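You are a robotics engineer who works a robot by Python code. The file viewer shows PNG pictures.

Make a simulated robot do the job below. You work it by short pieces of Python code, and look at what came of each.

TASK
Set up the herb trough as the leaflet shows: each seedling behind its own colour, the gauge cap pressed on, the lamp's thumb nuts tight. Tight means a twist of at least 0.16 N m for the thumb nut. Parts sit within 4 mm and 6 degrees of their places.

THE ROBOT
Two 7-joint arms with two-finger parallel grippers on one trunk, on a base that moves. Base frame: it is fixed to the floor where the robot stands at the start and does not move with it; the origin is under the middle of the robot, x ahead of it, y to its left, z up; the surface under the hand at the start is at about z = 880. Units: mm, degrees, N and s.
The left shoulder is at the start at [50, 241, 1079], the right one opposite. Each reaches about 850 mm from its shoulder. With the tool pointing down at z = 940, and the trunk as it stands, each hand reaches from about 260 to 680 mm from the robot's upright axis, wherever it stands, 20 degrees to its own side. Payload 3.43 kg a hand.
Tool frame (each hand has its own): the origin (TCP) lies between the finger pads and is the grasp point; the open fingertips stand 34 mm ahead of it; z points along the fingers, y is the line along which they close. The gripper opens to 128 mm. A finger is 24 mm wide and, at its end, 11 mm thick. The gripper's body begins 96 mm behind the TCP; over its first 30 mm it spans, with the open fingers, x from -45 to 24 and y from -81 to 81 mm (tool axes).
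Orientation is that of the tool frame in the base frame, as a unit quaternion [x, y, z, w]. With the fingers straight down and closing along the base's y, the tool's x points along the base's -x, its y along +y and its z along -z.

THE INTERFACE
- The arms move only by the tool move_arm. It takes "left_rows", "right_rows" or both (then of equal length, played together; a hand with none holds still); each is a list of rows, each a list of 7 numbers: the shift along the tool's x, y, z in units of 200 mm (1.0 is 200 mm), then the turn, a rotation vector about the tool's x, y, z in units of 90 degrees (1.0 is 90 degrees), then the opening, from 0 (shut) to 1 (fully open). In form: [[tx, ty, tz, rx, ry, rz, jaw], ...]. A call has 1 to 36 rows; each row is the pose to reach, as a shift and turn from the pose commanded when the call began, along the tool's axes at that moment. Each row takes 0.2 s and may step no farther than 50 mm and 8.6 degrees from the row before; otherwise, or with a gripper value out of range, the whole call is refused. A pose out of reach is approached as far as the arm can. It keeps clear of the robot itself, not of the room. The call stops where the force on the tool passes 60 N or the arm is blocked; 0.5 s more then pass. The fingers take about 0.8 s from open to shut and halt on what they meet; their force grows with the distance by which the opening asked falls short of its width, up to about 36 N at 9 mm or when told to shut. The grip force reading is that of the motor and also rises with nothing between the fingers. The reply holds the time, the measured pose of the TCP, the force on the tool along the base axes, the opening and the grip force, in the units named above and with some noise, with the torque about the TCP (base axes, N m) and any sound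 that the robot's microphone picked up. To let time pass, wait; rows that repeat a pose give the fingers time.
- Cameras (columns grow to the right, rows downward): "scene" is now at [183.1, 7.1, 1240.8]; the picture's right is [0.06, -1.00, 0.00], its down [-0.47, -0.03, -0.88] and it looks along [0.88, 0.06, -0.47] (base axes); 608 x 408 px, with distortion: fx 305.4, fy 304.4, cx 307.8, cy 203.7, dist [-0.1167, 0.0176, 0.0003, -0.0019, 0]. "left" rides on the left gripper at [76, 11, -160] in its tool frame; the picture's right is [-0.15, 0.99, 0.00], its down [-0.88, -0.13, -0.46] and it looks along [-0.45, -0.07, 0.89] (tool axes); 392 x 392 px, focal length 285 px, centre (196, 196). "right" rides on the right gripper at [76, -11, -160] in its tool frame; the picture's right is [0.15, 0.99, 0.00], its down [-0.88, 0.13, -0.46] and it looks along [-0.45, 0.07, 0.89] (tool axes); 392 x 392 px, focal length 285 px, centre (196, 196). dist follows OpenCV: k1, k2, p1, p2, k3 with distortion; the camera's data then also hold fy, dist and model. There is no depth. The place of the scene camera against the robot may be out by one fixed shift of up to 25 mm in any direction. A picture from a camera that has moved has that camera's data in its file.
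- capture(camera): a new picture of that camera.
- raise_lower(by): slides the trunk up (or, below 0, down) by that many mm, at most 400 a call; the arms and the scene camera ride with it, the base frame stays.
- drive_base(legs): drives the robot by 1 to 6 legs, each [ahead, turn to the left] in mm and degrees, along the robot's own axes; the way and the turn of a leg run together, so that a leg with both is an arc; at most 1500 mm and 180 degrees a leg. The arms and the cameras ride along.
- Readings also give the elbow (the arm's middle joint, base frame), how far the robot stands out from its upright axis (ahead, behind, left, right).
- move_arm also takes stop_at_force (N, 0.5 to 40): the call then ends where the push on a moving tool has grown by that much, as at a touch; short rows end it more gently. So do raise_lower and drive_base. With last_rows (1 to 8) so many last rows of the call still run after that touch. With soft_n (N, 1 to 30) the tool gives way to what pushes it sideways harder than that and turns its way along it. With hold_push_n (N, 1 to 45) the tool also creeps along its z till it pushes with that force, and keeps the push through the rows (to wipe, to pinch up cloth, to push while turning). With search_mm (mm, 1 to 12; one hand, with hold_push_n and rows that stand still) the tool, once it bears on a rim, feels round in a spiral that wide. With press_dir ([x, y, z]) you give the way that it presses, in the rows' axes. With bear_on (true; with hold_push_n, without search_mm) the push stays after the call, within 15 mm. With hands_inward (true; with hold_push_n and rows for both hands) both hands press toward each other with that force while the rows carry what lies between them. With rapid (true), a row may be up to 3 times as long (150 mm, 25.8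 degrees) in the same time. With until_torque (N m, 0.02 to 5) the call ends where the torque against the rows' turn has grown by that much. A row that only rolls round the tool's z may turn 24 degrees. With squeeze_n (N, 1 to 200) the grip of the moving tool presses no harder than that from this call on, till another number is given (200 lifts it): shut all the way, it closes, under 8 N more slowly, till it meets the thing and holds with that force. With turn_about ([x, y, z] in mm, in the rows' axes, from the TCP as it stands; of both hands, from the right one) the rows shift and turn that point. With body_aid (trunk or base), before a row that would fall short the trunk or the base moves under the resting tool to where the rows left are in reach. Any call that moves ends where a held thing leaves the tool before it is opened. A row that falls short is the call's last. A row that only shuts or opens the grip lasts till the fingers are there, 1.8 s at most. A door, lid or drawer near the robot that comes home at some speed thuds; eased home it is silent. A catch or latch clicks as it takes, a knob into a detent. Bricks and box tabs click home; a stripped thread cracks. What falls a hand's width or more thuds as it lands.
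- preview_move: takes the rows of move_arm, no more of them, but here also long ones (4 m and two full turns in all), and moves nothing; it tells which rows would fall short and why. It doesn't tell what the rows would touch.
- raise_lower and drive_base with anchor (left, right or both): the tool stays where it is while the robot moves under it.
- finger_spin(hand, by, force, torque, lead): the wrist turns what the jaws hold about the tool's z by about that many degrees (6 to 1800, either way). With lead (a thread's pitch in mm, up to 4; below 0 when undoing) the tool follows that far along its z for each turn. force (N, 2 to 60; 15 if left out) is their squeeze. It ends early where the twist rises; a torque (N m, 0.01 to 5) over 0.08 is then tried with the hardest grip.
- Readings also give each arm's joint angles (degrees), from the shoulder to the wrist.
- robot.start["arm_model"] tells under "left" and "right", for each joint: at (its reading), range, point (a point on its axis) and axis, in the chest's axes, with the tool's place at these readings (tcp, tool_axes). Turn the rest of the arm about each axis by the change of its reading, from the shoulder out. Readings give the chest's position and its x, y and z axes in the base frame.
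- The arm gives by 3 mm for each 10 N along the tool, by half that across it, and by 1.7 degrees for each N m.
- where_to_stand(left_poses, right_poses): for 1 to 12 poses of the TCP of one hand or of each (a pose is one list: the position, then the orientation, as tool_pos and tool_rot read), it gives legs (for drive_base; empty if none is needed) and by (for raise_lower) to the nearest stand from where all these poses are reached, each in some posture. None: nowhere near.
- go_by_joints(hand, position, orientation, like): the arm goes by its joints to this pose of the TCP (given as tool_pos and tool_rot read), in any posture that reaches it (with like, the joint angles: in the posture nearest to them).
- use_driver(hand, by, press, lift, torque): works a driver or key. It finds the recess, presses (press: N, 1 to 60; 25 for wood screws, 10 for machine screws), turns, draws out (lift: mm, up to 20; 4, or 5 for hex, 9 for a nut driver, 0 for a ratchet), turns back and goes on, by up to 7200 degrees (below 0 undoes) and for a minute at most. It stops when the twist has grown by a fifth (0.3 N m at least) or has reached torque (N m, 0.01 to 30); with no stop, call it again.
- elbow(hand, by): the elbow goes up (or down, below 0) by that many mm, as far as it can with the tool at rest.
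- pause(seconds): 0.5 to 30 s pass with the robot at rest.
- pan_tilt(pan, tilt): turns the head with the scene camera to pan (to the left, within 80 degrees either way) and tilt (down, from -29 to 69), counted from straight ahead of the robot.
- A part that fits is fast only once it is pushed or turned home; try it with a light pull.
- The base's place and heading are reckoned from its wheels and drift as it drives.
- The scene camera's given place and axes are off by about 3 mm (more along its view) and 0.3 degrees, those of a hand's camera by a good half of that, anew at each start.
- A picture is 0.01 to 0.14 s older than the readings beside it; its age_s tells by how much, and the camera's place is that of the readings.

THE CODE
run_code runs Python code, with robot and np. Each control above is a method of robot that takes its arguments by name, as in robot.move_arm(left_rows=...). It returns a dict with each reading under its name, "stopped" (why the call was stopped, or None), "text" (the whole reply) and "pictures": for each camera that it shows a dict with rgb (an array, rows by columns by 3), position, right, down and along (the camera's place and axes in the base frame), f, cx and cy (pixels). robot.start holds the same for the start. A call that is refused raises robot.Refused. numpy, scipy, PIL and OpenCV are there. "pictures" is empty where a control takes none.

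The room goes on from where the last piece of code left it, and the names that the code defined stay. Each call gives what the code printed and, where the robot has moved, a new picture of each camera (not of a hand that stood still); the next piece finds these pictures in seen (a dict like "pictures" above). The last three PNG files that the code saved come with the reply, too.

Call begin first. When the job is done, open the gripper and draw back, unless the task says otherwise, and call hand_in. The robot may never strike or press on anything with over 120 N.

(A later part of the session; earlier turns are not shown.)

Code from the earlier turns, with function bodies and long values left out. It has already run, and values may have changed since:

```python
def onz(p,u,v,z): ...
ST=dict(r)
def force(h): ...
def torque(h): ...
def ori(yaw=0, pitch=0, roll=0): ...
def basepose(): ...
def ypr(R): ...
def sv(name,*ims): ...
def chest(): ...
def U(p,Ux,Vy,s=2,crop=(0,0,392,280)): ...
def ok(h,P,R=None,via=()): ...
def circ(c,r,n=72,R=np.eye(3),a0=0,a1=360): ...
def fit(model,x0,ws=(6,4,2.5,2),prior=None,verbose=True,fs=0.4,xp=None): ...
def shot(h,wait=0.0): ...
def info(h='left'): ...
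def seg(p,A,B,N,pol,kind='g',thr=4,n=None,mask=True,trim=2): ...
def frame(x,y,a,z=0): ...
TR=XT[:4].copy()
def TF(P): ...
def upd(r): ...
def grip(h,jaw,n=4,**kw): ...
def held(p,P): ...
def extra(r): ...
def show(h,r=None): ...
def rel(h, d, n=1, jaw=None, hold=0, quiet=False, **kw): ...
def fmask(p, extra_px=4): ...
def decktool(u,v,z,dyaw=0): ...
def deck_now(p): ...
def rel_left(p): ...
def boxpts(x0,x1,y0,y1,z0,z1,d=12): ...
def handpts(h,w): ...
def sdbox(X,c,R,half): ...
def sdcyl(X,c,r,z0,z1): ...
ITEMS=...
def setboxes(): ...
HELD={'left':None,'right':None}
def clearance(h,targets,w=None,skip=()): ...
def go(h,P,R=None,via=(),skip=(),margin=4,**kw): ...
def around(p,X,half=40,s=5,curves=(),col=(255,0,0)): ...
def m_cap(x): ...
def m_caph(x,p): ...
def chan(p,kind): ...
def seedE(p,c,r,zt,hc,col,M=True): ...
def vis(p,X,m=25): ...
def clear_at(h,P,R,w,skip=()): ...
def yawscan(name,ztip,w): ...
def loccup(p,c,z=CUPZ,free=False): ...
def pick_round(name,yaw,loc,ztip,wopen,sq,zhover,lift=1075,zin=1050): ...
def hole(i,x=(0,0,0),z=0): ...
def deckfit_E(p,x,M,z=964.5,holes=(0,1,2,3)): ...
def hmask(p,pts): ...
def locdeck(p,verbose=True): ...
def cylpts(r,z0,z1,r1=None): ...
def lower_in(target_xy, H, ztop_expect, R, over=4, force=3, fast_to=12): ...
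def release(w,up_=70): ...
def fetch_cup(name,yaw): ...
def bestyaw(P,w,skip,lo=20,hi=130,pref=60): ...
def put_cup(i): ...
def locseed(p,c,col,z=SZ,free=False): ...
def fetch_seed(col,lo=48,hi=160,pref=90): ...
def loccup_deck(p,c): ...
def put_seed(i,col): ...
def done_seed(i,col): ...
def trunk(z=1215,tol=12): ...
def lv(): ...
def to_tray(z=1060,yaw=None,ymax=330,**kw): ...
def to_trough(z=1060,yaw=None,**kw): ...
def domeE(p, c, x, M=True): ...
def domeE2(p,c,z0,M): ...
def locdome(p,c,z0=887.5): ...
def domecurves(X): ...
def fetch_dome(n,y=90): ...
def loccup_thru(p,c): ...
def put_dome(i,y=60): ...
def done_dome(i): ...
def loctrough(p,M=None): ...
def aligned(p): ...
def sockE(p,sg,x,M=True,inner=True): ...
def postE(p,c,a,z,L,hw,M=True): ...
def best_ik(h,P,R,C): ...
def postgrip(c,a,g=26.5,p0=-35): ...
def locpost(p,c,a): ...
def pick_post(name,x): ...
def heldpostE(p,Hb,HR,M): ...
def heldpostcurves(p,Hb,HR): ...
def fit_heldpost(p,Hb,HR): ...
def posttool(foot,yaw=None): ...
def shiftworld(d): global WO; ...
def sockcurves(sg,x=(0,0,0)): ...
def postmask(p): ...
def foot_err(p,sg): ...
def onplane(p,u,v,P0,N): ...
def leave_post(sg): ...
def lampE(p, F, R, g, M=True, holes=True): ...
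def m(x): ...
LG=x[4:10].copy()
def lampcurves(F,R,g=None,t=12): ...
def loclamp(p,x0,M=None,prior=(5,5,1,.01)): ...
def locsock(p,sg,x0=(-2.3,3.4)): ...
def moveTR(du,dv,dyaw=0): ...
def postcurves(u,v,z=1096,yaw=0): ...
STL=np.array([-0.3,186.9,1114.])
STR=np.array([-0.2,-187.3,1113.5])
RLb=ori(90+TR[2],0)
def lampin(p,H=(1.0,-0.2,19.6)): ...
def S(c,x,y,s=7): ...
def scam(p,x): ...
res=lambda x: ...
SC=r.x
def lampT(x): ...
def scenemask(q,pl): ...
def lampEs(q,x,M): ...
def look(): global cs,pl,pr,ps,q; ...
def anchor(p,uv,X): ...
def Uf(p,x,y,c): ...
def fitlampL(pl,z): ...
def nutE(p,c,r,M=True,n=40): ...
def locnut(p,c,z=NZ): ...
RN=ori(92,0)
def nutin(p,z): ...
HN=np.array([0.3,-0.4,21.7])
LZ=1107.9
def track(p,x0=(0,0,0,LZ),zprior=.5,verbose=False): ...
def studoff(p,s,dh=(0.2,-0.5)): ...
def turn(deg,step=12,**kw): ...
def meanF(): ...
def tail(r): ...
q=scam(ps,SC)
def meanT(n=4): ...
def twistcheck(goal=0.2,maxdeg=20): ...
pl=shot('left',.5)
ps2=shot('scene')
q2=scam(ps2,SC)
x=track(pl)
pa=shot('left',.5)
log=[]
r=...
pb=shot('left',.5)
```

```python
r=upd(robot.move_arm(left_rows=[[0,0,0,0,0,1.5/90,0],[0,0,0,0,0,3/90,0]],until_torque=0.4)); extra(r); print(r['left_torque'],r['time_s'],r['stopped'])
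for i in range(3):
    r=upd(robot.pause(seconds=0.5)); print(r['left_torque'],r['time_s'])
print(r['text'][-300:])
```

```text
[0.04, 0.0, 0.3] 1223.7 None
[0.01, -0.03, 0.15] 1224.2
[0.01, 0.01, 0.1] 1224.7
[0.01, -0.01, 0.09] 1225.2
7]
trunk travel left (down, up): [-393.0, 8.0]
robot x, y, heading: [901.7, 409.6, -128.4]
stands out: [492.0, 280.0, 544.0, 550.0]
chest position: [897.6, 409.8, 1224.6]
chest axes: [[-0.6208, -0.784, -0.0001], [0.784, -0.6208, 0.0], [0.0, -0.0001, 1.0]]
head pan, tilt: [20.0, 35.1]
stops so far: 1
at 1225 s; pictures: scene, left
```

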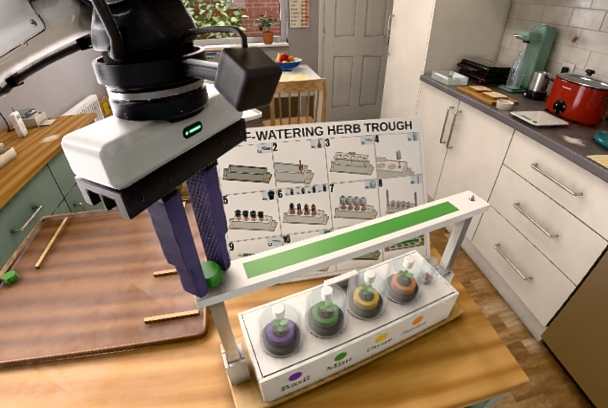

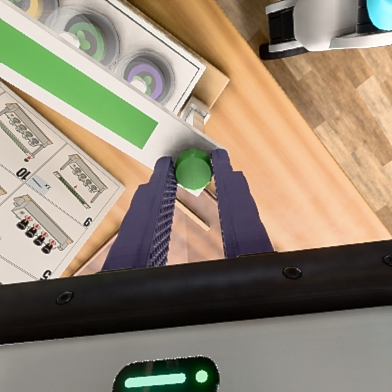

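```python
grip('left',44/128,3,squeeze_n=200)
rel('left',[0,0,15],3,quiet=True); rel('left',[0,0,35],2)
ITEMS['nutL']=[*TF(STL)[:2],14.5,1108,1124]
go('left',[175,80,1195],RN,quiet=True); go('left',[215,110,1075],RN,quiet=True); info()
to_tray(1060,92); info()
c=np.array(ITEMS['nut1'][:2])
go('left',[*c,1000],RN,jaw=42/128,quiet=True)
go('left',[*c,945],RN,step=20,hold=1,margin=1); info()
p=shot('left',.5); X=locnut(p,c); d=p['tool'][1].T@(X-p['tool'][0]); print(X,d,fit.inl,locnut.r,p['w'])
assert np.linalg.norm(d[:2])<4.5
r=rel('left',p['tool'][1]@[d[0],d[1],d[2]-21.7],5,stop_at_force=4)
p=shot('left',.5); X=locnut(p,X); d=p['tool'][1].T@(X-p['tool'][0]); print(X,d,fit.inl,locnut.r,p['w'])
sv('a.png',around(p,X,45,8,[circ(X,locnut.r),[held(p,[0,0,d[2]])]]))
```

```text
left P [  80.6    9.3 1145.7] ypr [55.2  0.3 -0.3] F [ 0.5 -1.1 -0.9] T [0.01, 0.05, 0.0] w 43.9 gf 0.0 | stop: None
left P [  79.    10.2 1195.7] ypr [55.1  0.2 -0.2] F [-1.1 -0.4 -0.7] T [-0.06, 0.0, 0.01] w 43.9 gf 0.2 | stop: None
  q [112.4, 74.7, -98.2, 113.4, -79.8, 99.9, -17.3] elbow [  99.3  379.  1258.1]
  q [89.3, 92.1, -74.5, 107.4, -85.1, 104.1, -40.6] elbow [  33.8  442.5 1223.3]
   near {'nut1': 9.5}
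left P [348.2 490.9 942.8] ypr [92.   0.3  0. ] F [ 0.2 -0.6  1.6] T [-0.02, -0.0, 0.0] w 41.8 gf 0.0 | stop: None
  q [71.5, 86.7, -78.7, 46.7, -86.2, 84.1, -96.8] elbow [  55.4  425.1 1206.1]
[346.5 490.9 903.5] [-0.   1.9 39.5] 0.8 12.534371127687109 41.8
left P [347.  491.4 924.5] ypr [92.   0.3  0. ] F [ 1.  -0.1 -0.6] T [-0.01, -0.0, -0.03] w 41.8 gf 0.1 | stop: None
[346.4 491.2 903.5] [ 0.3  0.5 21.3] 0.7894736842105263 12.24710630739481 41.8
at 1240 s; pictures: scene, left, a.png
```

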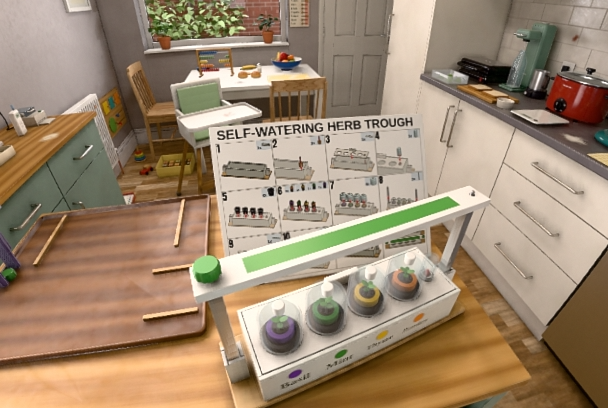

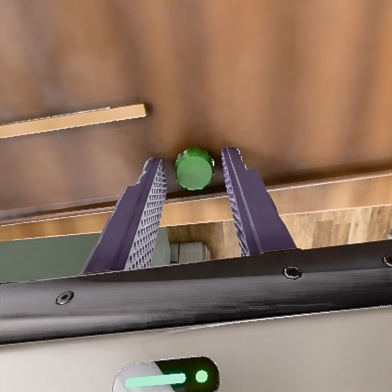

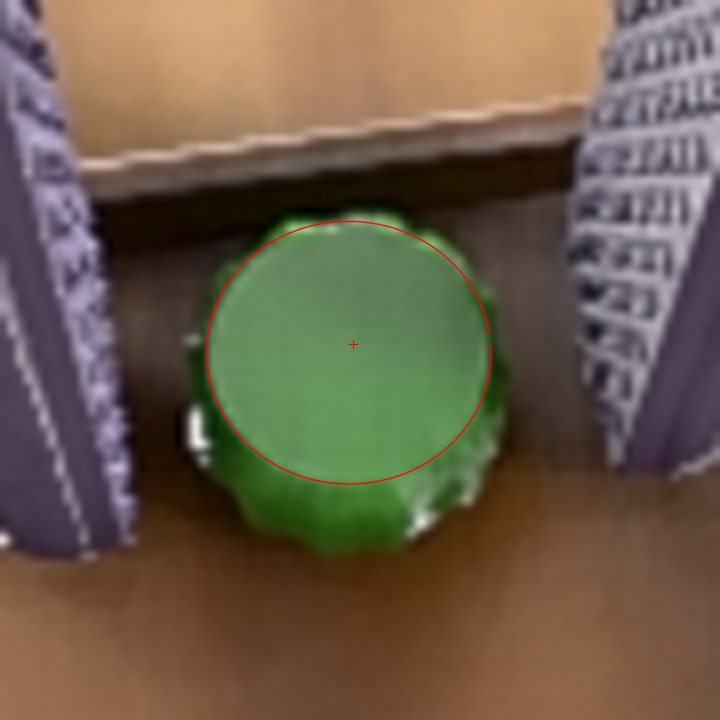

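```python
grip('left',0.0,3,squeeze_n=12)
g=shot('left',.5); X=locnut(g,X); d=g['tool'][1].T@(X-g['tool'][0]); print(X,d,fit.inl,locnut.r,g['w'])
HN=d.copy(); NB=HN+[0,0,16]
ITEMS.pop('nut1'); HELD['left']=cylpts(14.5,HN[2],HN[2]+16)
rel('left',[0,0,15],2,quiet=True); rel('left',[0,0,100],3)
g2=shot('left',.5); print(nutin(g2,HN[2]),fit.inl,g2['w'])
trunk(1225,8)
for W_ in ([245,310],[245,240],[225,150]):
    lv(); go('left',[*W_,1060],RN,step=35,quiet=True)
lv(); go('left',[190,90,1085],RN,quiet=True); go('left',[175,80,1200],RN,quiet=True); info()
go('left',TF([0,0,1205]),RN,hold=1); info()
pl=shot('left',.5); print(track(pl).round(2),loctrough(pl,hmask(pl,HELD['left'])).round(2)); print(basepose(),chest()[0])
sv('a.png',around(g,X,45,8,[circ(X,locnut.r),[held(g,[0,0,d[2]])]]),around(pl,held(pl,HN),45,8,[circ(held(pl,HN),12.2),[held(pl,[0,0,HN[2]])]]))
```

```text
left P [346.8 491.5 924.9] ypr [92.   0.3 -0. ] F [ 0.3  0.2 -0.2] T [0.01, 0.03, 0.0] w 27.0 gf 10.4 | stop: None
[347.4 491.2 903.5] [ 0.5 -0.6 21.4] 0.8048780487804879 12.461620659636631 27.0
left P [ 346.1  492.4 1038.9] ypr [92.1  0.3  0. ] F [-0.8 -0.5 -0.1] T [-0.01, 0.03, -0.01] w 27.0 gf 10.4 | stop: None
[ 0.3 -0.3 21.4] 0.8974358974358975 27.0
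  q [117.3, 64.3, -82.8, 108.4, -66.8, 115.6, -6.2] elbow [ 122.9  342.1 1301.4]
left P [ 120.3 -174.7 1202.9] ypr [91.7  0.5  0.1] F [ 0.1 -0.3  0.5] T [-0.02, -0.0, 0.0] w 27.0 gf 11.1 | stop: None
  q [119.6, 19.6, -92.9, 81.7, -63.1, 101.3, 7.1] elbow [ 132.2  117.  1376.5]
[  -1.    -0.     0.  1107.9] [-0.5 -0.6  0.1  0.3]
(np.float64(-302.2203932484391), np.float64(4.424240585551645), np.float64(-31.5)) [-303.1    0.2 1227. ]
at 1256 s; pictures: scene, right, left, a.png
```

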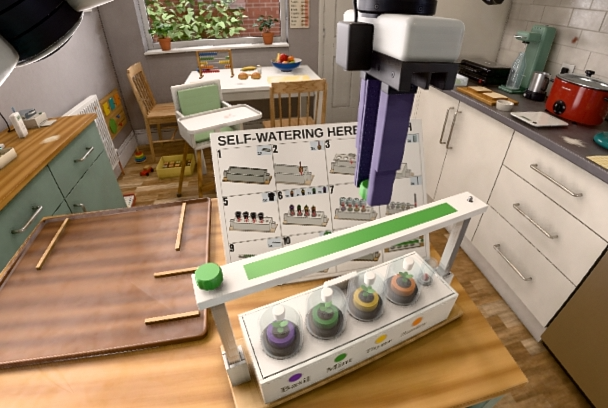

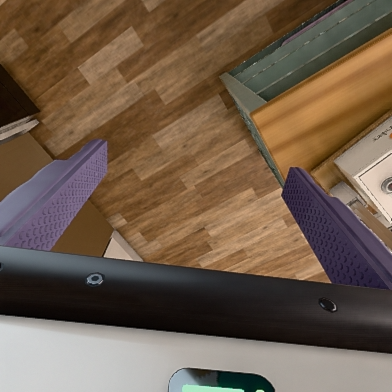

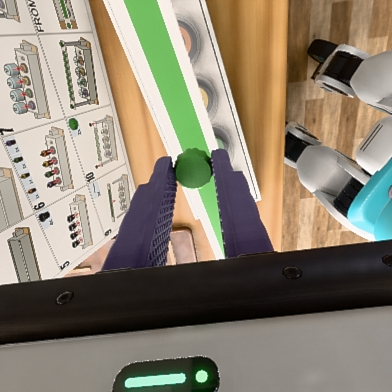

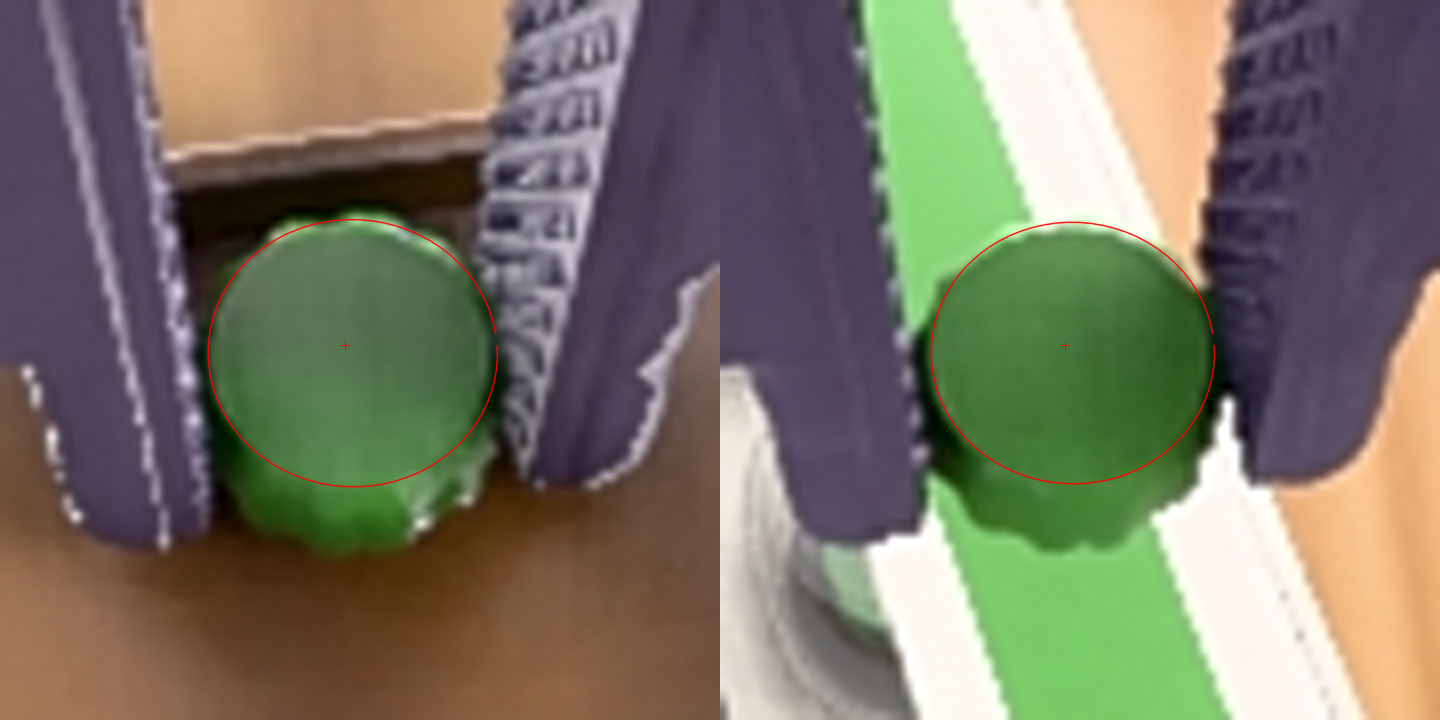

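```python
HN=np.array([0.3,-0.4,21.5]); NB=HN+[0,0,16]
r=upd(robot.drive_base(legs=[[0,-21]],anchor='left')); show('left',r); extra(r); info(); print(basepose(),chest()[0])
pl=shot('left',.5); x=loctrough(pl,hmask(pl,HELD['left'])); print(x.round(2),fit.n,track(pl).round(2))
for z in(1200,1146):
    for yw in(102.7,60): print(z,yw,ok('left',TF([*STR[:2],z]),ori(yw,0)))
```

```text
left P [ 120.1 -176.7 1203.6] ypr [91.6  0.4  0.3] F [-0.4 -0.1 -0.8] T [-0.02, -0.01, 0.01] w 27.0 gf 10.8 | stop: None
  q [126.7, 48.7, -96.6, 103.2, -60.9, 105.1, 21.2] elbow [ 199.9   99.1 1351.5]
(np.float64(-300.12172562061346), np.float64(-1.2648361574636722), np.float64(-52.5)) [-303.2    1.1 1224.3]
[ 0.1 -1.9  0.1  0.3] 107 [  -0.5    0.    -0.  1107.9]
1200 102.7 (True, 'every row is in reach')
1200 60 (True, 'every row is in reach')
1146 102.7 (True, 'every row is in reach')
1146 60 (True, 'every row is in reach')
at 1263 s; pictures: scene, right
```

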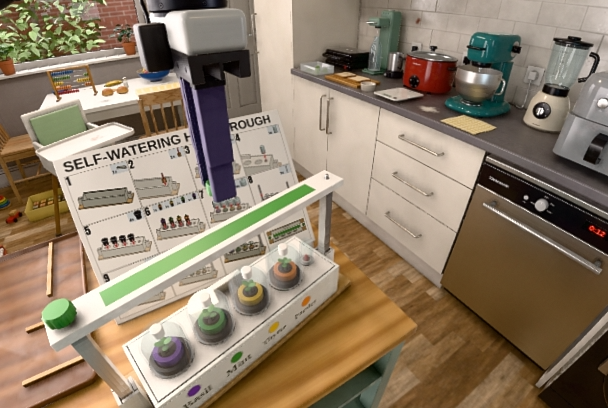

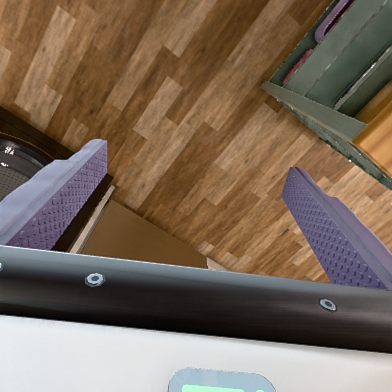

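```python
moveTR(0.1,-1.4); Rk=frame(*TR[:3])[1]
go('left',TF([*STR[:2],1203]),RLb,hold=1,step=25); info()
pl=shot('left',.5); d,x=studoff(pl,-1,(0,0))
F,R=lampT([x[0],x[1],x[3],x[2],0,0]); cv=lampcurves(F,R)
sv('a.png',around(pl,TF([0,-160,1112]),65,6,cv),around(pl,TF([*STR[:2],1112]),26,15)); cS=around.crop
ps=shot('scene'); print(cS)
```

```text
left P [ 163.7 -356.8 1201.4] ypr [102.7  -0.1  -0.1] F [-0.7  0.2  0.1] T [0.0, -0.01, -0.03] w 27.0 gf 10.7 | stop: None
  q [116.3, 16.0, -99.2, 51.2, -69.1, 104.5, 11.2] elbow [ 135.3  -68.2 1358.6]
lamp [-0.42, 0.0, 0.0, 1107.9] n 38 med 0.06 stud - nut bottom (uvz) [-0.7, -1.0, -50.16] ypr [102.7  -0.1  -0.1]
(np.int64(168), np.int64(117), np.int64(220), np.int64(169))
at 1266 s; pictures: scene, left, a.png
```

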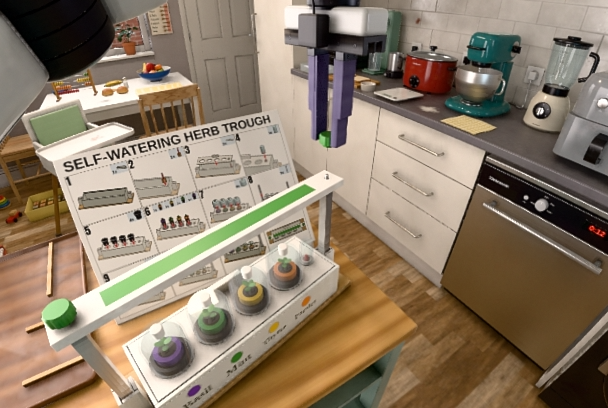

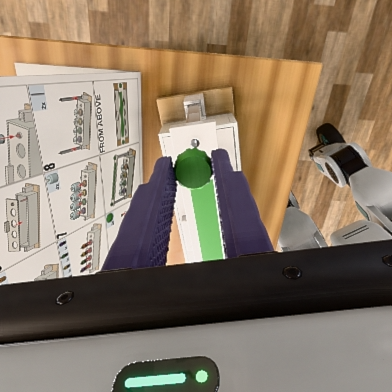

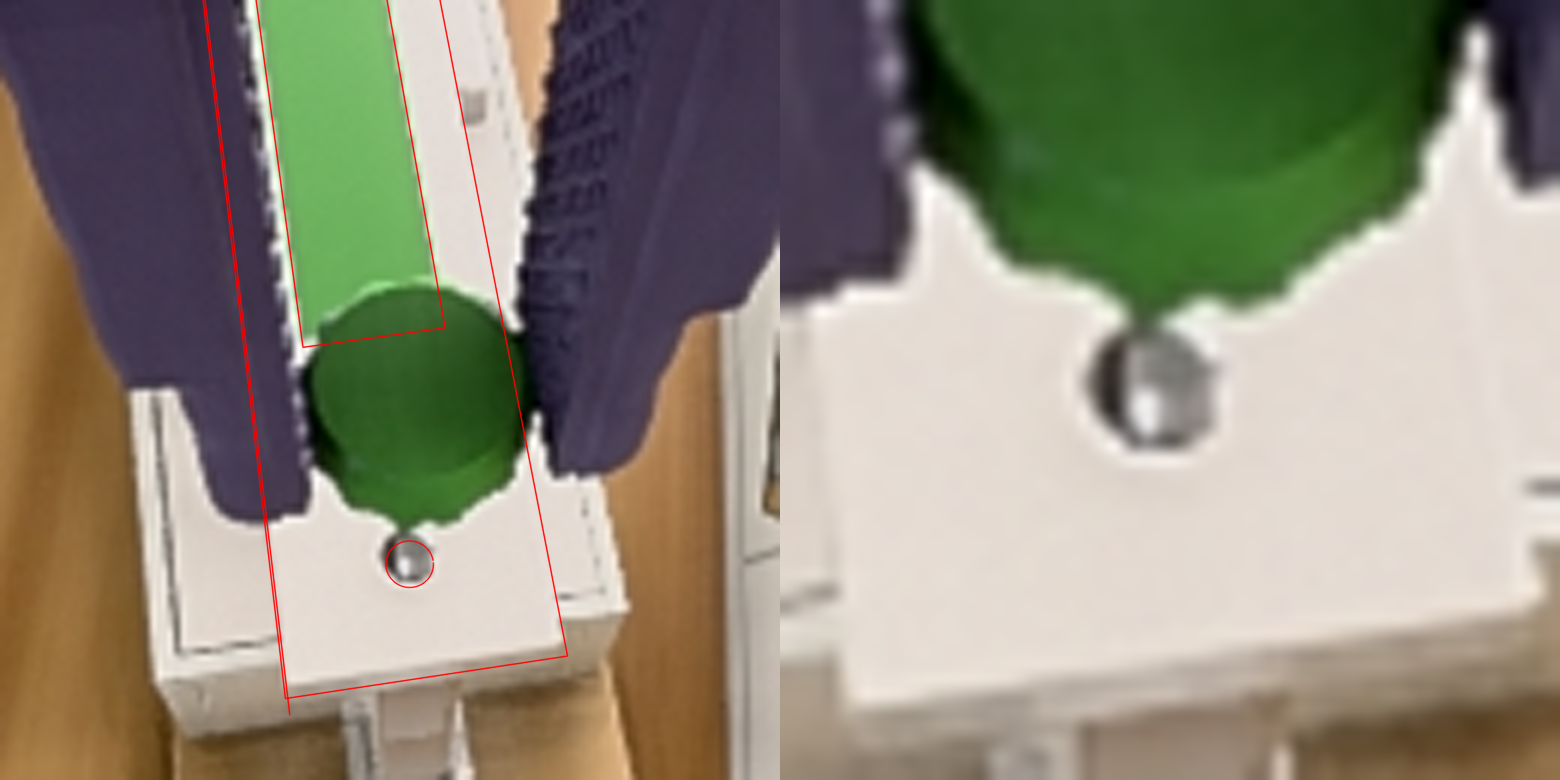

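```python
def track(p,x0=(0,0,0,LZ),zprior=.3,verbose=False):
    M=hmask(p,HELD['left']) if HELD['left'] is not None else fmask(p,2); chan(p,'gr'); chan(p,'b')
    def mod(x):
        F,R=lampT([x[0],x[1],x[3],x[2],0,0]); o=[]
        for s in(1,-1):
            o.append(seg(p,F([s*LG[2],-149,0]),F([s*LG[2],149,0]),R@[s,0,0],-1,'gr',5,n=150,mask=M))
            o.append(seg(p,F([-LG[2],s*LG[3],0]),F([LG[2],s*LG[3],0]),R@[0,s,0],-1,'gr',5,n=20,mask=M))
        o.append(seg(p,F([-LG[0],-LG[1],0]),F([LG[0],-LG[1],0]),R@[0,-1,0],-1,'b',4,n=20,mask=M))
        return o
    x=fit(mod,x0,ws=(3,2,1.5),prior=[5,5,.2,zprior],verbose=verbose,fs=.3)
    return x
d,x=studoff(pl,-1,(0,0)); print([ (len(a),np.round(a.mean(),2) if len(a) else None) for a in fit.parts])
F,R=lampT([x[0],x[1],x[3],x[2],0,0]); hole=F([0,-187.8,0])
print('hole seen',Rk.T@(onz(*U(pl,375,388,15,cS),LZ)-hole),'tip seen',Rk.T@(onz(*U(pl,388,372,15,cS),1113.9)-hole))
DH=(0.5,0.0)
d,x=studoff(pl,-1,DH)
r=rel('left',Rk@[d[0],d[1],d[2]+8],6,hold=1)
pl=shot('left',.5); d,x=studoff(pl,-1,DH); print([ (len(a),np.round(a.mean(),2) if len(a) else None) for a in fit.parts])
F,R=lampT([x[0],x[1],x[3],x[2],0,0]); ps=shot('scene'); q=scam(ps,SC)
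sv('a.png',around(pl,TF([0,-175,1112]),70,6,lampcurves(F,R)+[circ(held(pl,HN),12.2)]),around(q,TF([0,-187,1125]),35,12))
```

```text
lamp [-0.41, 1.73, -0.01, 1107.9] n 57 med 0.07 stud - nut bottom (uvz) [-0.71, 0.73, -50.16] ypr [102.7  -0.1  -0.1]
[(38, np.float64(0.0)), (0, None), (0, None), (0, None), (19, np.float64(0.01))]
hole seen [-0.  -0.6 -0. ] tip seen [ 0.6 -1.5  6. ]
lamp [-0.41, 1.73, -0.01, 1107.9] n 57 med 0.07 stud - nut bottom (uvz) [-0.21, 0.73, -50.16] ypr [102.7  -0.1  -0.1]
left P [ 162.3 -356.2 1160.4] ypr [102.8  -0.1  -0.2] F [-0.3 -0.5  0. ] T [-0.01, 0.01, -0.01] w 27.0 gf 11.2 | stop: None
lamp [-0.9, 1.71, -0.0, 1107.86] n 65 med 0.11 stud - nut bottom (uvz) [0.21, -0.73, -9.16] ypr [102.8  -0.1  -0.2]
[(27, np.float64(0.0)), (0, None), (0, None), (18, np.float64(-0.15)), (20, np.float64(1.12))]
at 1268 s; pictures: scene, left, a.png
```

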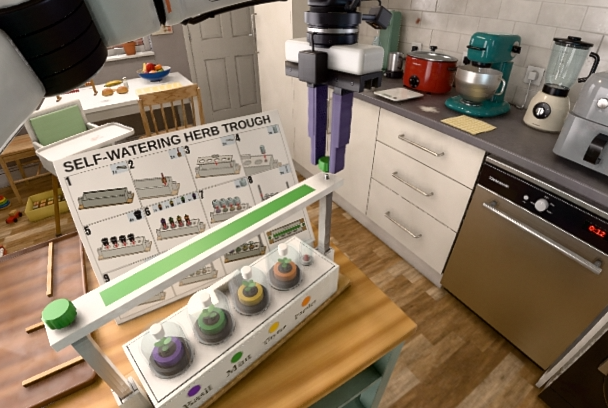

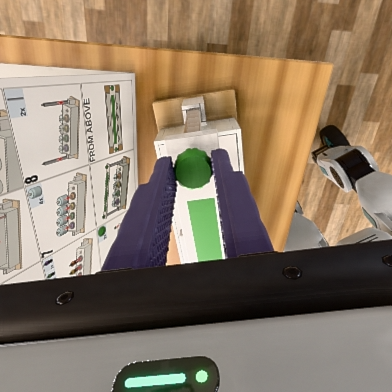

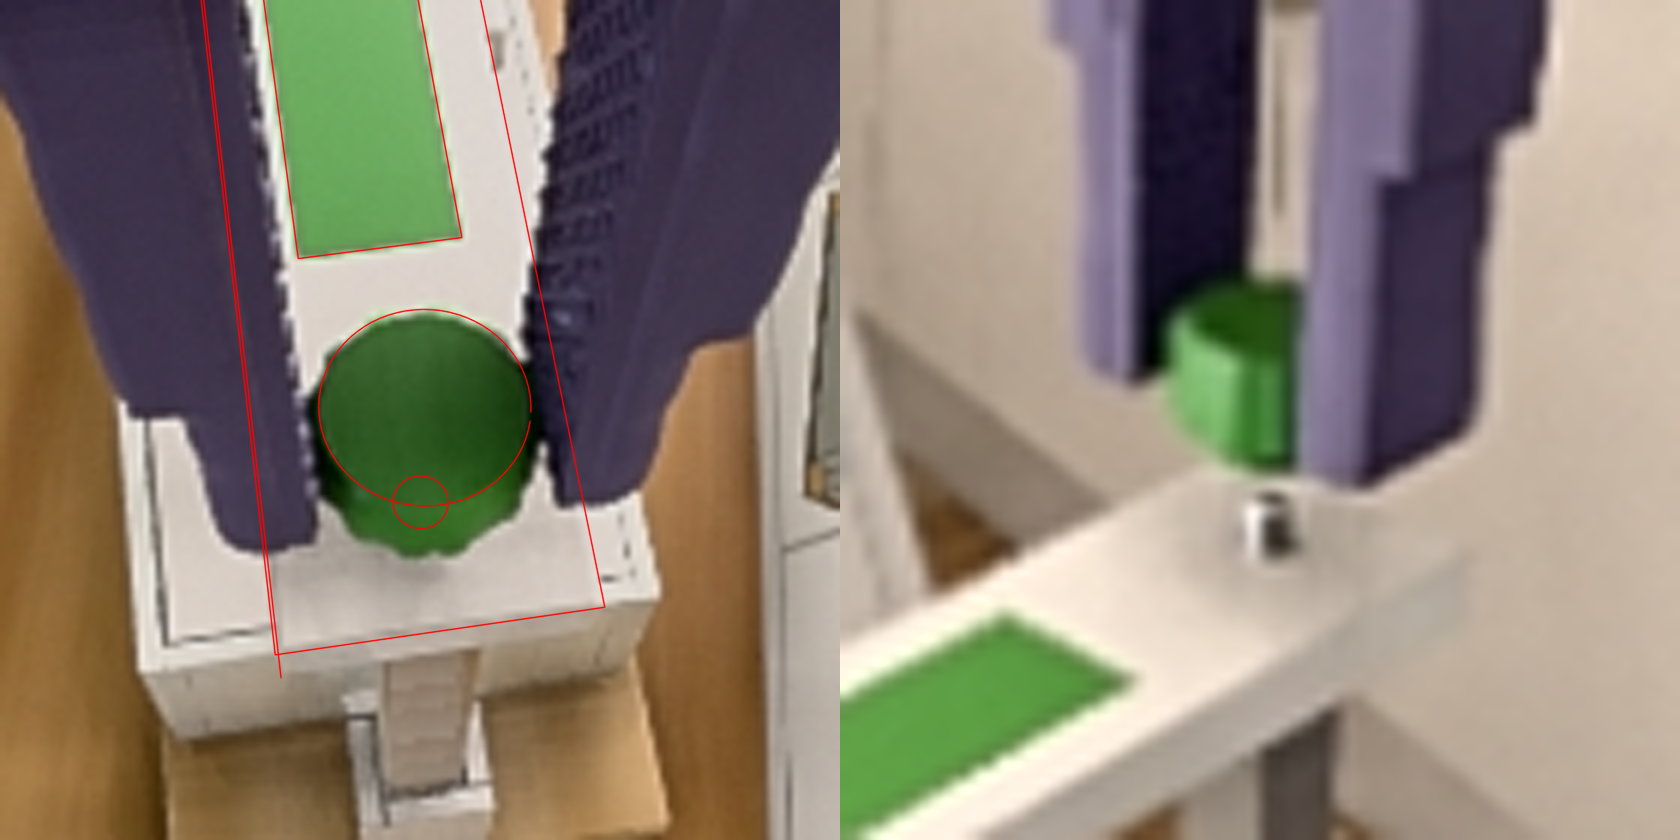

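```python
DH=(0.5,-0.5)
d,x=studoff(pl,-1,DH)
r=rel('left',Rk@[d[0],d[1],-5.5],2,hold=1)
pl=shot('left',.5); d,x=studoff(pl,-1,DH); print([ (len(a),np.round(a.mean(),2) if len(a) else None) for a in fit.parts])
if np.linalg.norm(d[:2])>0.7:
    r=rel('left',Rk@[d[0]*.8,d[1]*.8,0],1,hold=1); pl=shot('left',.5); d,x=studoff(pl,-1,DH)
r=rel('left',Rk@[0,0,-9],12,stop_at_force=2.5)
pl=shot('left',.5); d,x=studoff(pl,-1,DH); print(force('left'),torque('left').round(3).tolist(),ST['left_tool_pos'])
F,R=lampT([x[0],x[1],x[3],x[2],0,0]); ps=shot('scene'); q=scam(ps,SC)
sv('a.png',around(pl,TF([0,-175,1112]),70,6,lampcurves(F,R)+[circ(held(pl,HN),12.2)]),around(q,TF([0,-187,1125]),35,12))
```

```text
lamp [-0.9, 1.71, -0.0, 1107.86] n 65 med 0.11 stud - nut bottom (uvz) [0.21, -1.23, -9.16] ypr [102.8  -0.1  -0.2]
left P [ 164.  -357.7 1155.3] ypr [102.7  -0.   -0.3] F [-0.5 -1.2 -0.5] T [-0.0, 0.01, -0.01] w 27.0 gf 10.5 | stop: None
lamp [0.56, 1.63, -0.0, 1107.86] n 60 med 0.12 stud - nut bottom (uvz) [0.47, 0.63, -4.11] ypr [102.7  -0.1  -0.3]
[(24, np.float64(-0.0)), (0, None), (0, None), (18, np.float64(-0.14)), (18, np.float64(1.15))]
left P [ 163.4 -357.2 1156.9] ypr [102.6  -0.1  -0.2] F [-0.2 -0.1 -0.1] T [-0.0, 0.02, 0.0] w 27.0 gf 10.7 | stop: None
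lamp [-0.42, 2.12, -0.01, 1107.86] n 61 med 0.08 stud - nut bottom (uvz) [-0.14, 0.71, -5.61] ypr [102.6  -0.1  -0.2]
left P [ 163.8 -357.1 1150.9] ypr [102.7  -0.1  -0.2] F [-0.8  0.6  0.8] T [0.01, 0.03, 0.01] w 27.0 gf 11.0 | stop: stopped in row 10 (left hand): the force on the tool changed by as much as was asked
lamp [0.04, 1.53, 0.01, 1107.88] n 55 med 0.09 stud - nut bottom (uvz) [-0.11, -0.06, 0.42] ypr [102.7  -0.1  -0.2]
[0.2 0.6 0.2] [0.005, 0.041, -0.04] [487.3, -9.6, 1150.1]
at 1273 s; pictures: scene, left, a.png
```

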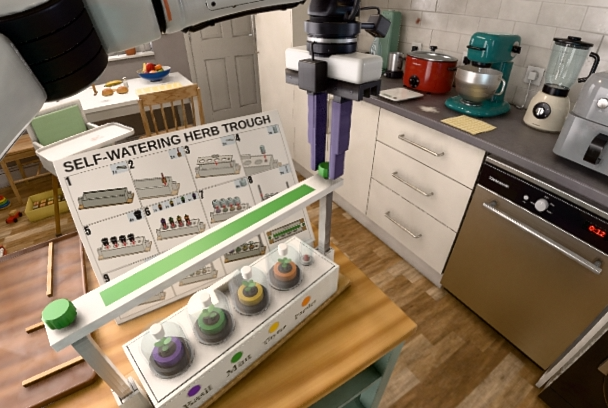

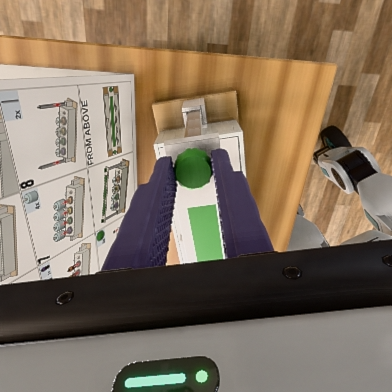

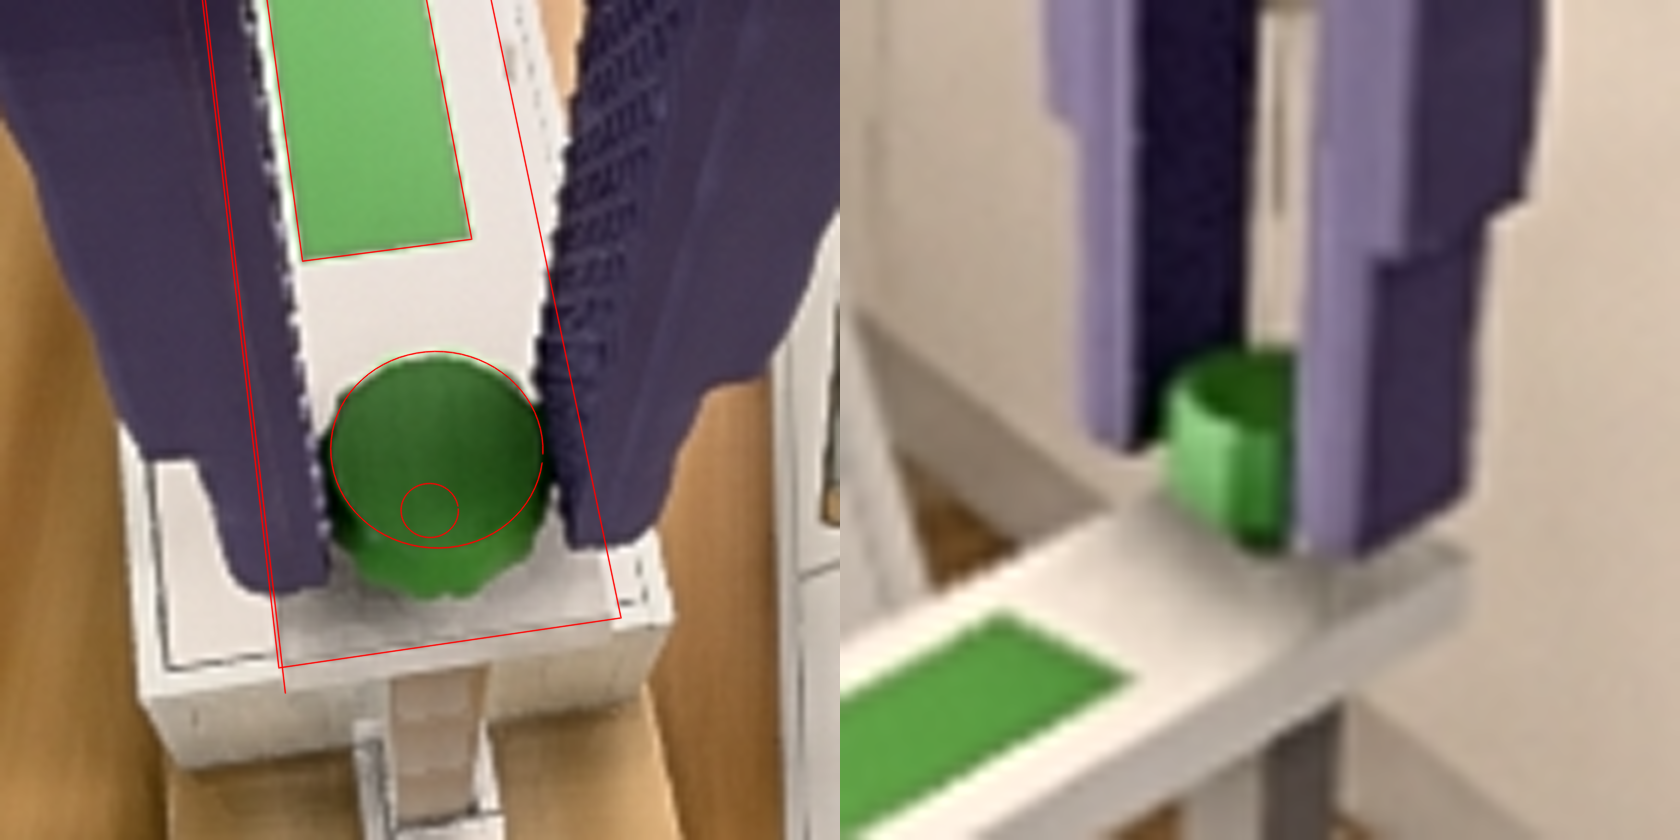

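```python
r=upd(robot.move_arm(left_rows=[[0,0,0,0,0,0,0]]*4,hold_push_n=3)); show('left',r); print(meanF())
print(robot.preview_move(left_rows=[[0,0,0,0,0,a/90,0] for a in range(10,151,10)])['text'][:300])
r=turn(130,hold_push_n=3,until_torque=0.1); print(meanF())
rel('left',[0,0,2.2],3,hold=2); print(meanF())
rel('left',[0,0,-1.7],2,hold=2); print(meanF())
pl=shot('left',.5); ps=shot('scene'); q=scam(ps,SC)
sv('a.png',around(pl,TF([0,-187,1112]),70,6,[circ(held(pl,HN),12.2)]),around(q,TF([0,-187,1125]),35,12))
```

```text
left P [ 163.7 -357.  1150.9] ypr [102.7  -0.1  -0.2] F [-0.6  0.4  2.9] T [0.0, -0.02, 0.01] w 27.0 gf 10.3 | stop: None
([-0.16, -0.25, 2.52], [487.4, -9.3, 1150.0])
every row is in reach
left P [ 163.7 -356.8 1150.2] ypr [-27.6   0.2  -0. ] F [ 0.3 -0.4  2.6] T [0.03, -0.02, 0.02] w 27.0 gf 10.4 | stop: None
  q [107.9, 20.3, -91.2, 59.7, -78.1, 102.6, -114.3] elbow [ 161.1  -66.5 1316.3]
([-0.82, -0.34, 3.1], [486.9, -9.9, 1149.7])
left P [ 164.1 -357.2 1150.9] ypr [-27.3   0.1   0. ] F [-1.  -0.8 -1.8] T [-0.02, -0.01, 0.0] w 27.0 gf 11.1 | stop: None
([-0.24, 0.24, -2.06], [486.9, -10.1, 1150.1])
left P [ 163.4 -357.7 1151.2] ypr [-27.1   0.3  -0.2] F [ 0.1 -0.2  1.8] T [-0.06, -0.07, 0.02] w 27.0 gf 10.3 | stop: None
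([-0.34, -0.27, 2.62], [487.3, -9.8, 1149.7])
at 1284 s; pictures: scene, left, a.png
```

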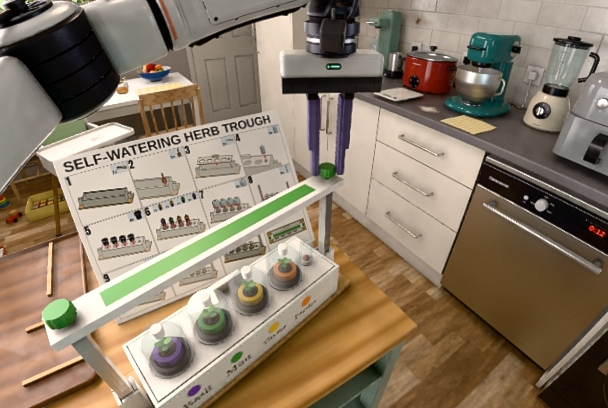

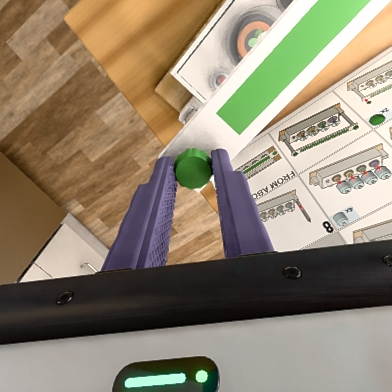

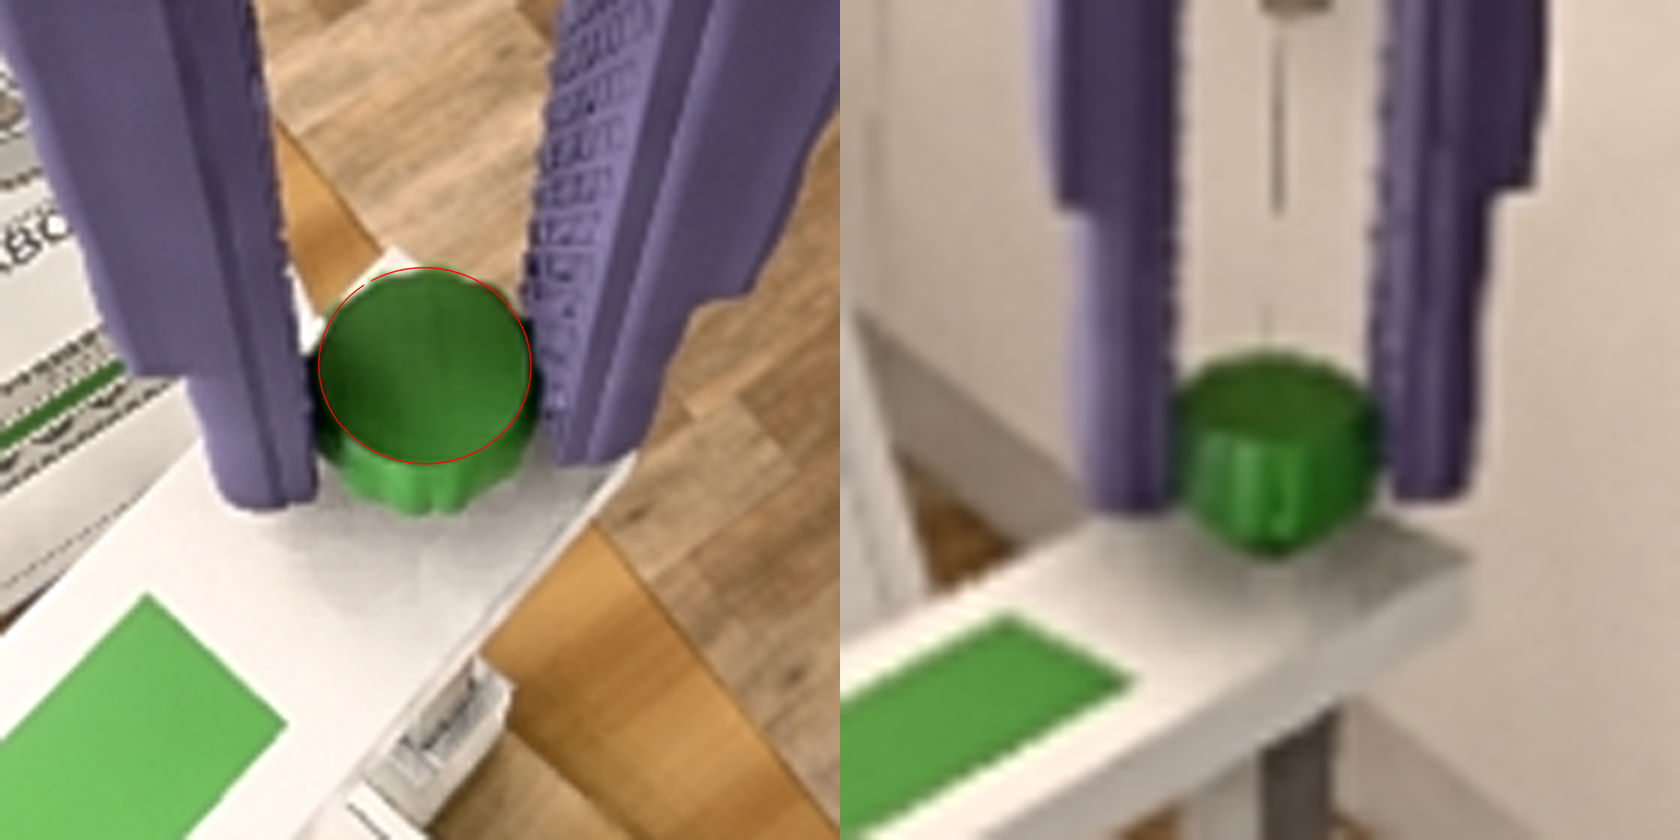

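```python
rel('left',[0,0,0.6],1,hold=1,quiet=True)
grip('left',37/128,3,squeeze_n=200); HELD['left']=None
turn(-130,step=16)
pl=shot('left',.5); d,x=studoff(pl,-1,DH); print(ST['left_tool_pos'])
r=upd(robot.finger_spin(hand='left',by=900,force=10,lead=1,torque=0.25)); show('left',r); info(); tail(r); print(ST['left_tool_pos'])
pl=shot('left',.5); ps=shot('scene'); q=scam(ps,SC)
sv('a.png',around(pl,TF([0,-187,1112]),70,6,[circ(held(pl,HN),12.2)]),around(q,TF([0,-187,1125]),35,12))
```

```text
left P [ 163.3 -357.8 1151.1] ypr [-27.1   0.2  -0.2] F [ 0.1 -0.9  0. ] T [0.03, 0.0, -0.02] w 37.1 gf 0.1 | stop: None
left P [ 164.6 -358.2 1148.9] ypr [102.8   0.   -0.2] F [-0.9  0.2  0.5] T [-0.02, -0.01, 0.0] w 37.1 gf 0.0 | stop: None
  q [111.5, 19.9, -98.5, 59.6, -72.3, 99.4, 15.1] elbow [ 155.2  -60.3 1330.3]
lamp [0.5, 1.97, -0.01, 1107.88] n 84 med 0.14 stud - nut bottom (uvz) [-0.79, 0.28, 0.22] ypr [102.5  -0.1  -0.2]
[487.7, -10.2, 1149.6]
left P [ 163.1 -355.4 1148.5] ypr [101.9   0.   -0.3] F [0.4 0.5 0.6] T [0.02, 0.03, 0.01] w 42.5 gf 0.1 | stop: None
  q [106.0, 20.0, -87.3, 59.5, -81.2, 104.8, 15.5] elbow [ 161.5  -66.8 1307. ]
stops so far: 1
fingers rolled: 900.0
strokes: 7 | stopped: None
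[487.0, -9.3, 1149.2]
at 1347 s; pictures: scene, left, a.png
```

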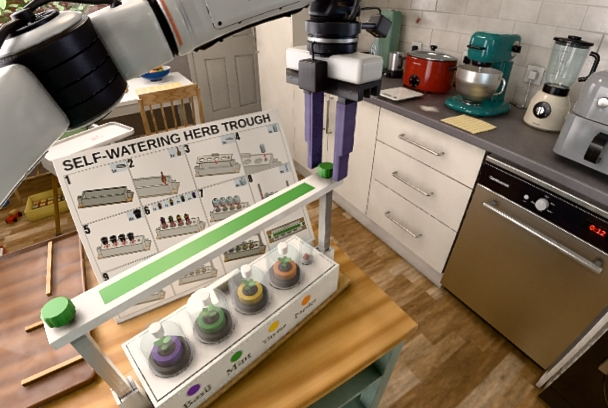

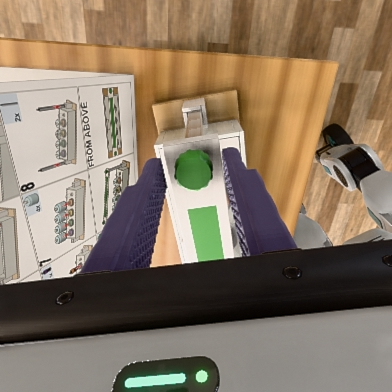

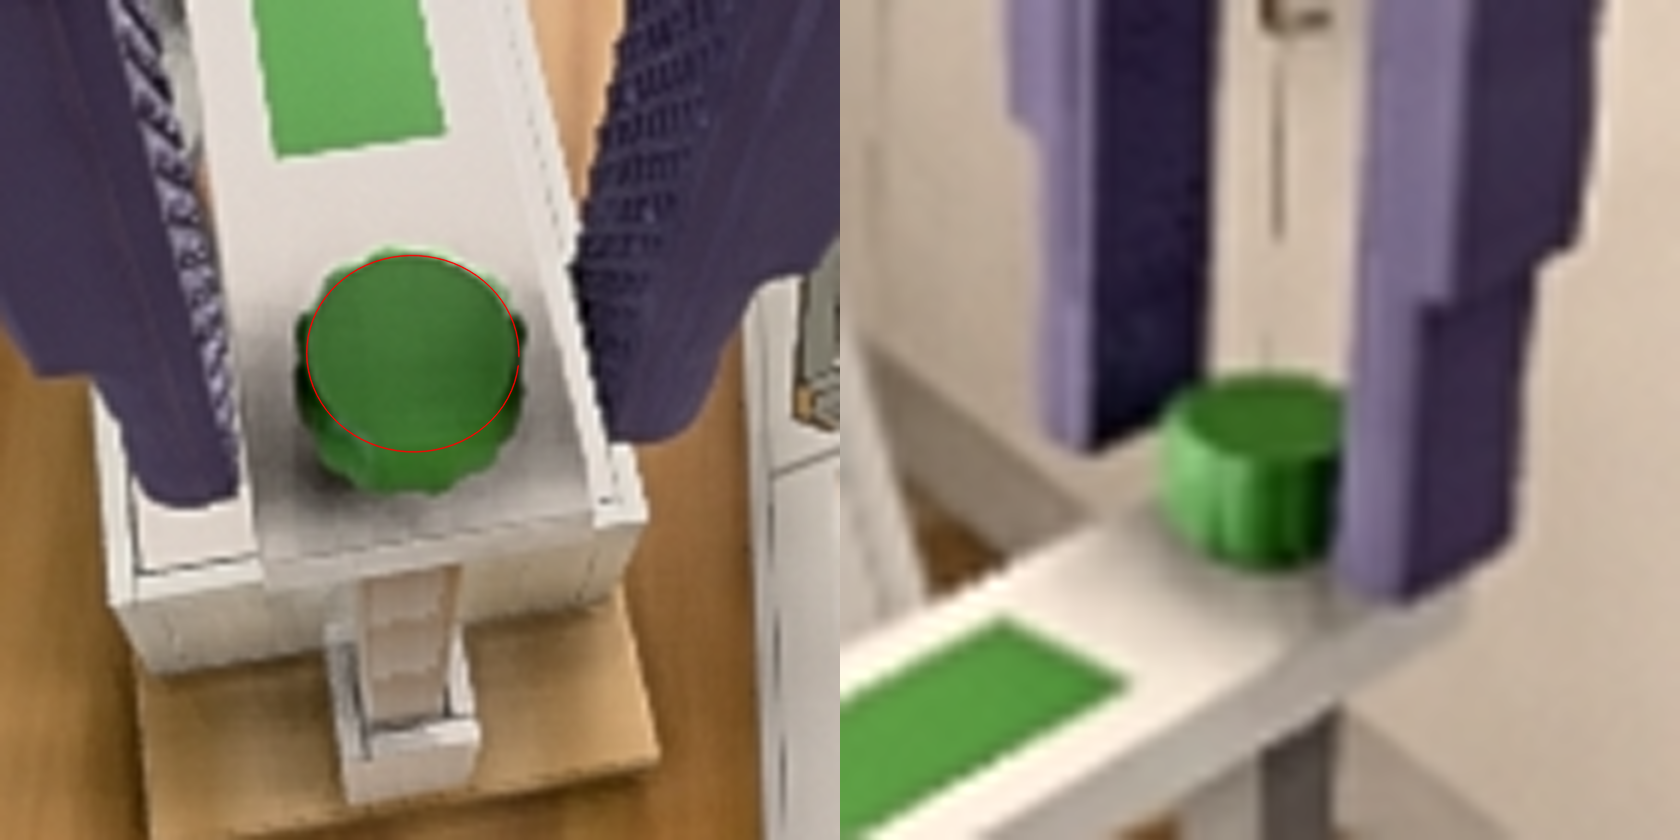

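```python
r=upd(robot.finger_spin(hand='left',by=900,force=10,lead=1,torque=0.25)); show('left',r); info(); tail(r); print(ST['left_tool_pos'])
pl=shot('left',.5); ps=shot('scene'); q=scam(ps,SC)
sv('a.png',around(pl,TF([0,-187,1112]),70,6,[circ(held(pl,HN),12.2)]),around(q,TF([0,-187,1125]),35,12))
```

```text
left P [ 164.3 -356.2 1149.3] ypr [63.7  0.4 -0.5] F [-0.3 -0.  -0.2] T [-0.03, 0.02, 0.01] w 42.4 gf 0.0 | stop: the twist at the wrist rose to the torque asked for
  q [102.6, 19.7, -80.5, 59.8, -87.2, 108.1, -22.3] elbow [ 163.6  -69.  1294. ]
stops so far: 1
fingers rolled: 575.0
strokes: 7
stopped: the twist at the wrist rose to the torque asked for | stopped: the twist at the wrist rose to the torque asked for
[486.5, -10.8, 1147.6]
at 1404 s; pictures: scene, left, a.png
```

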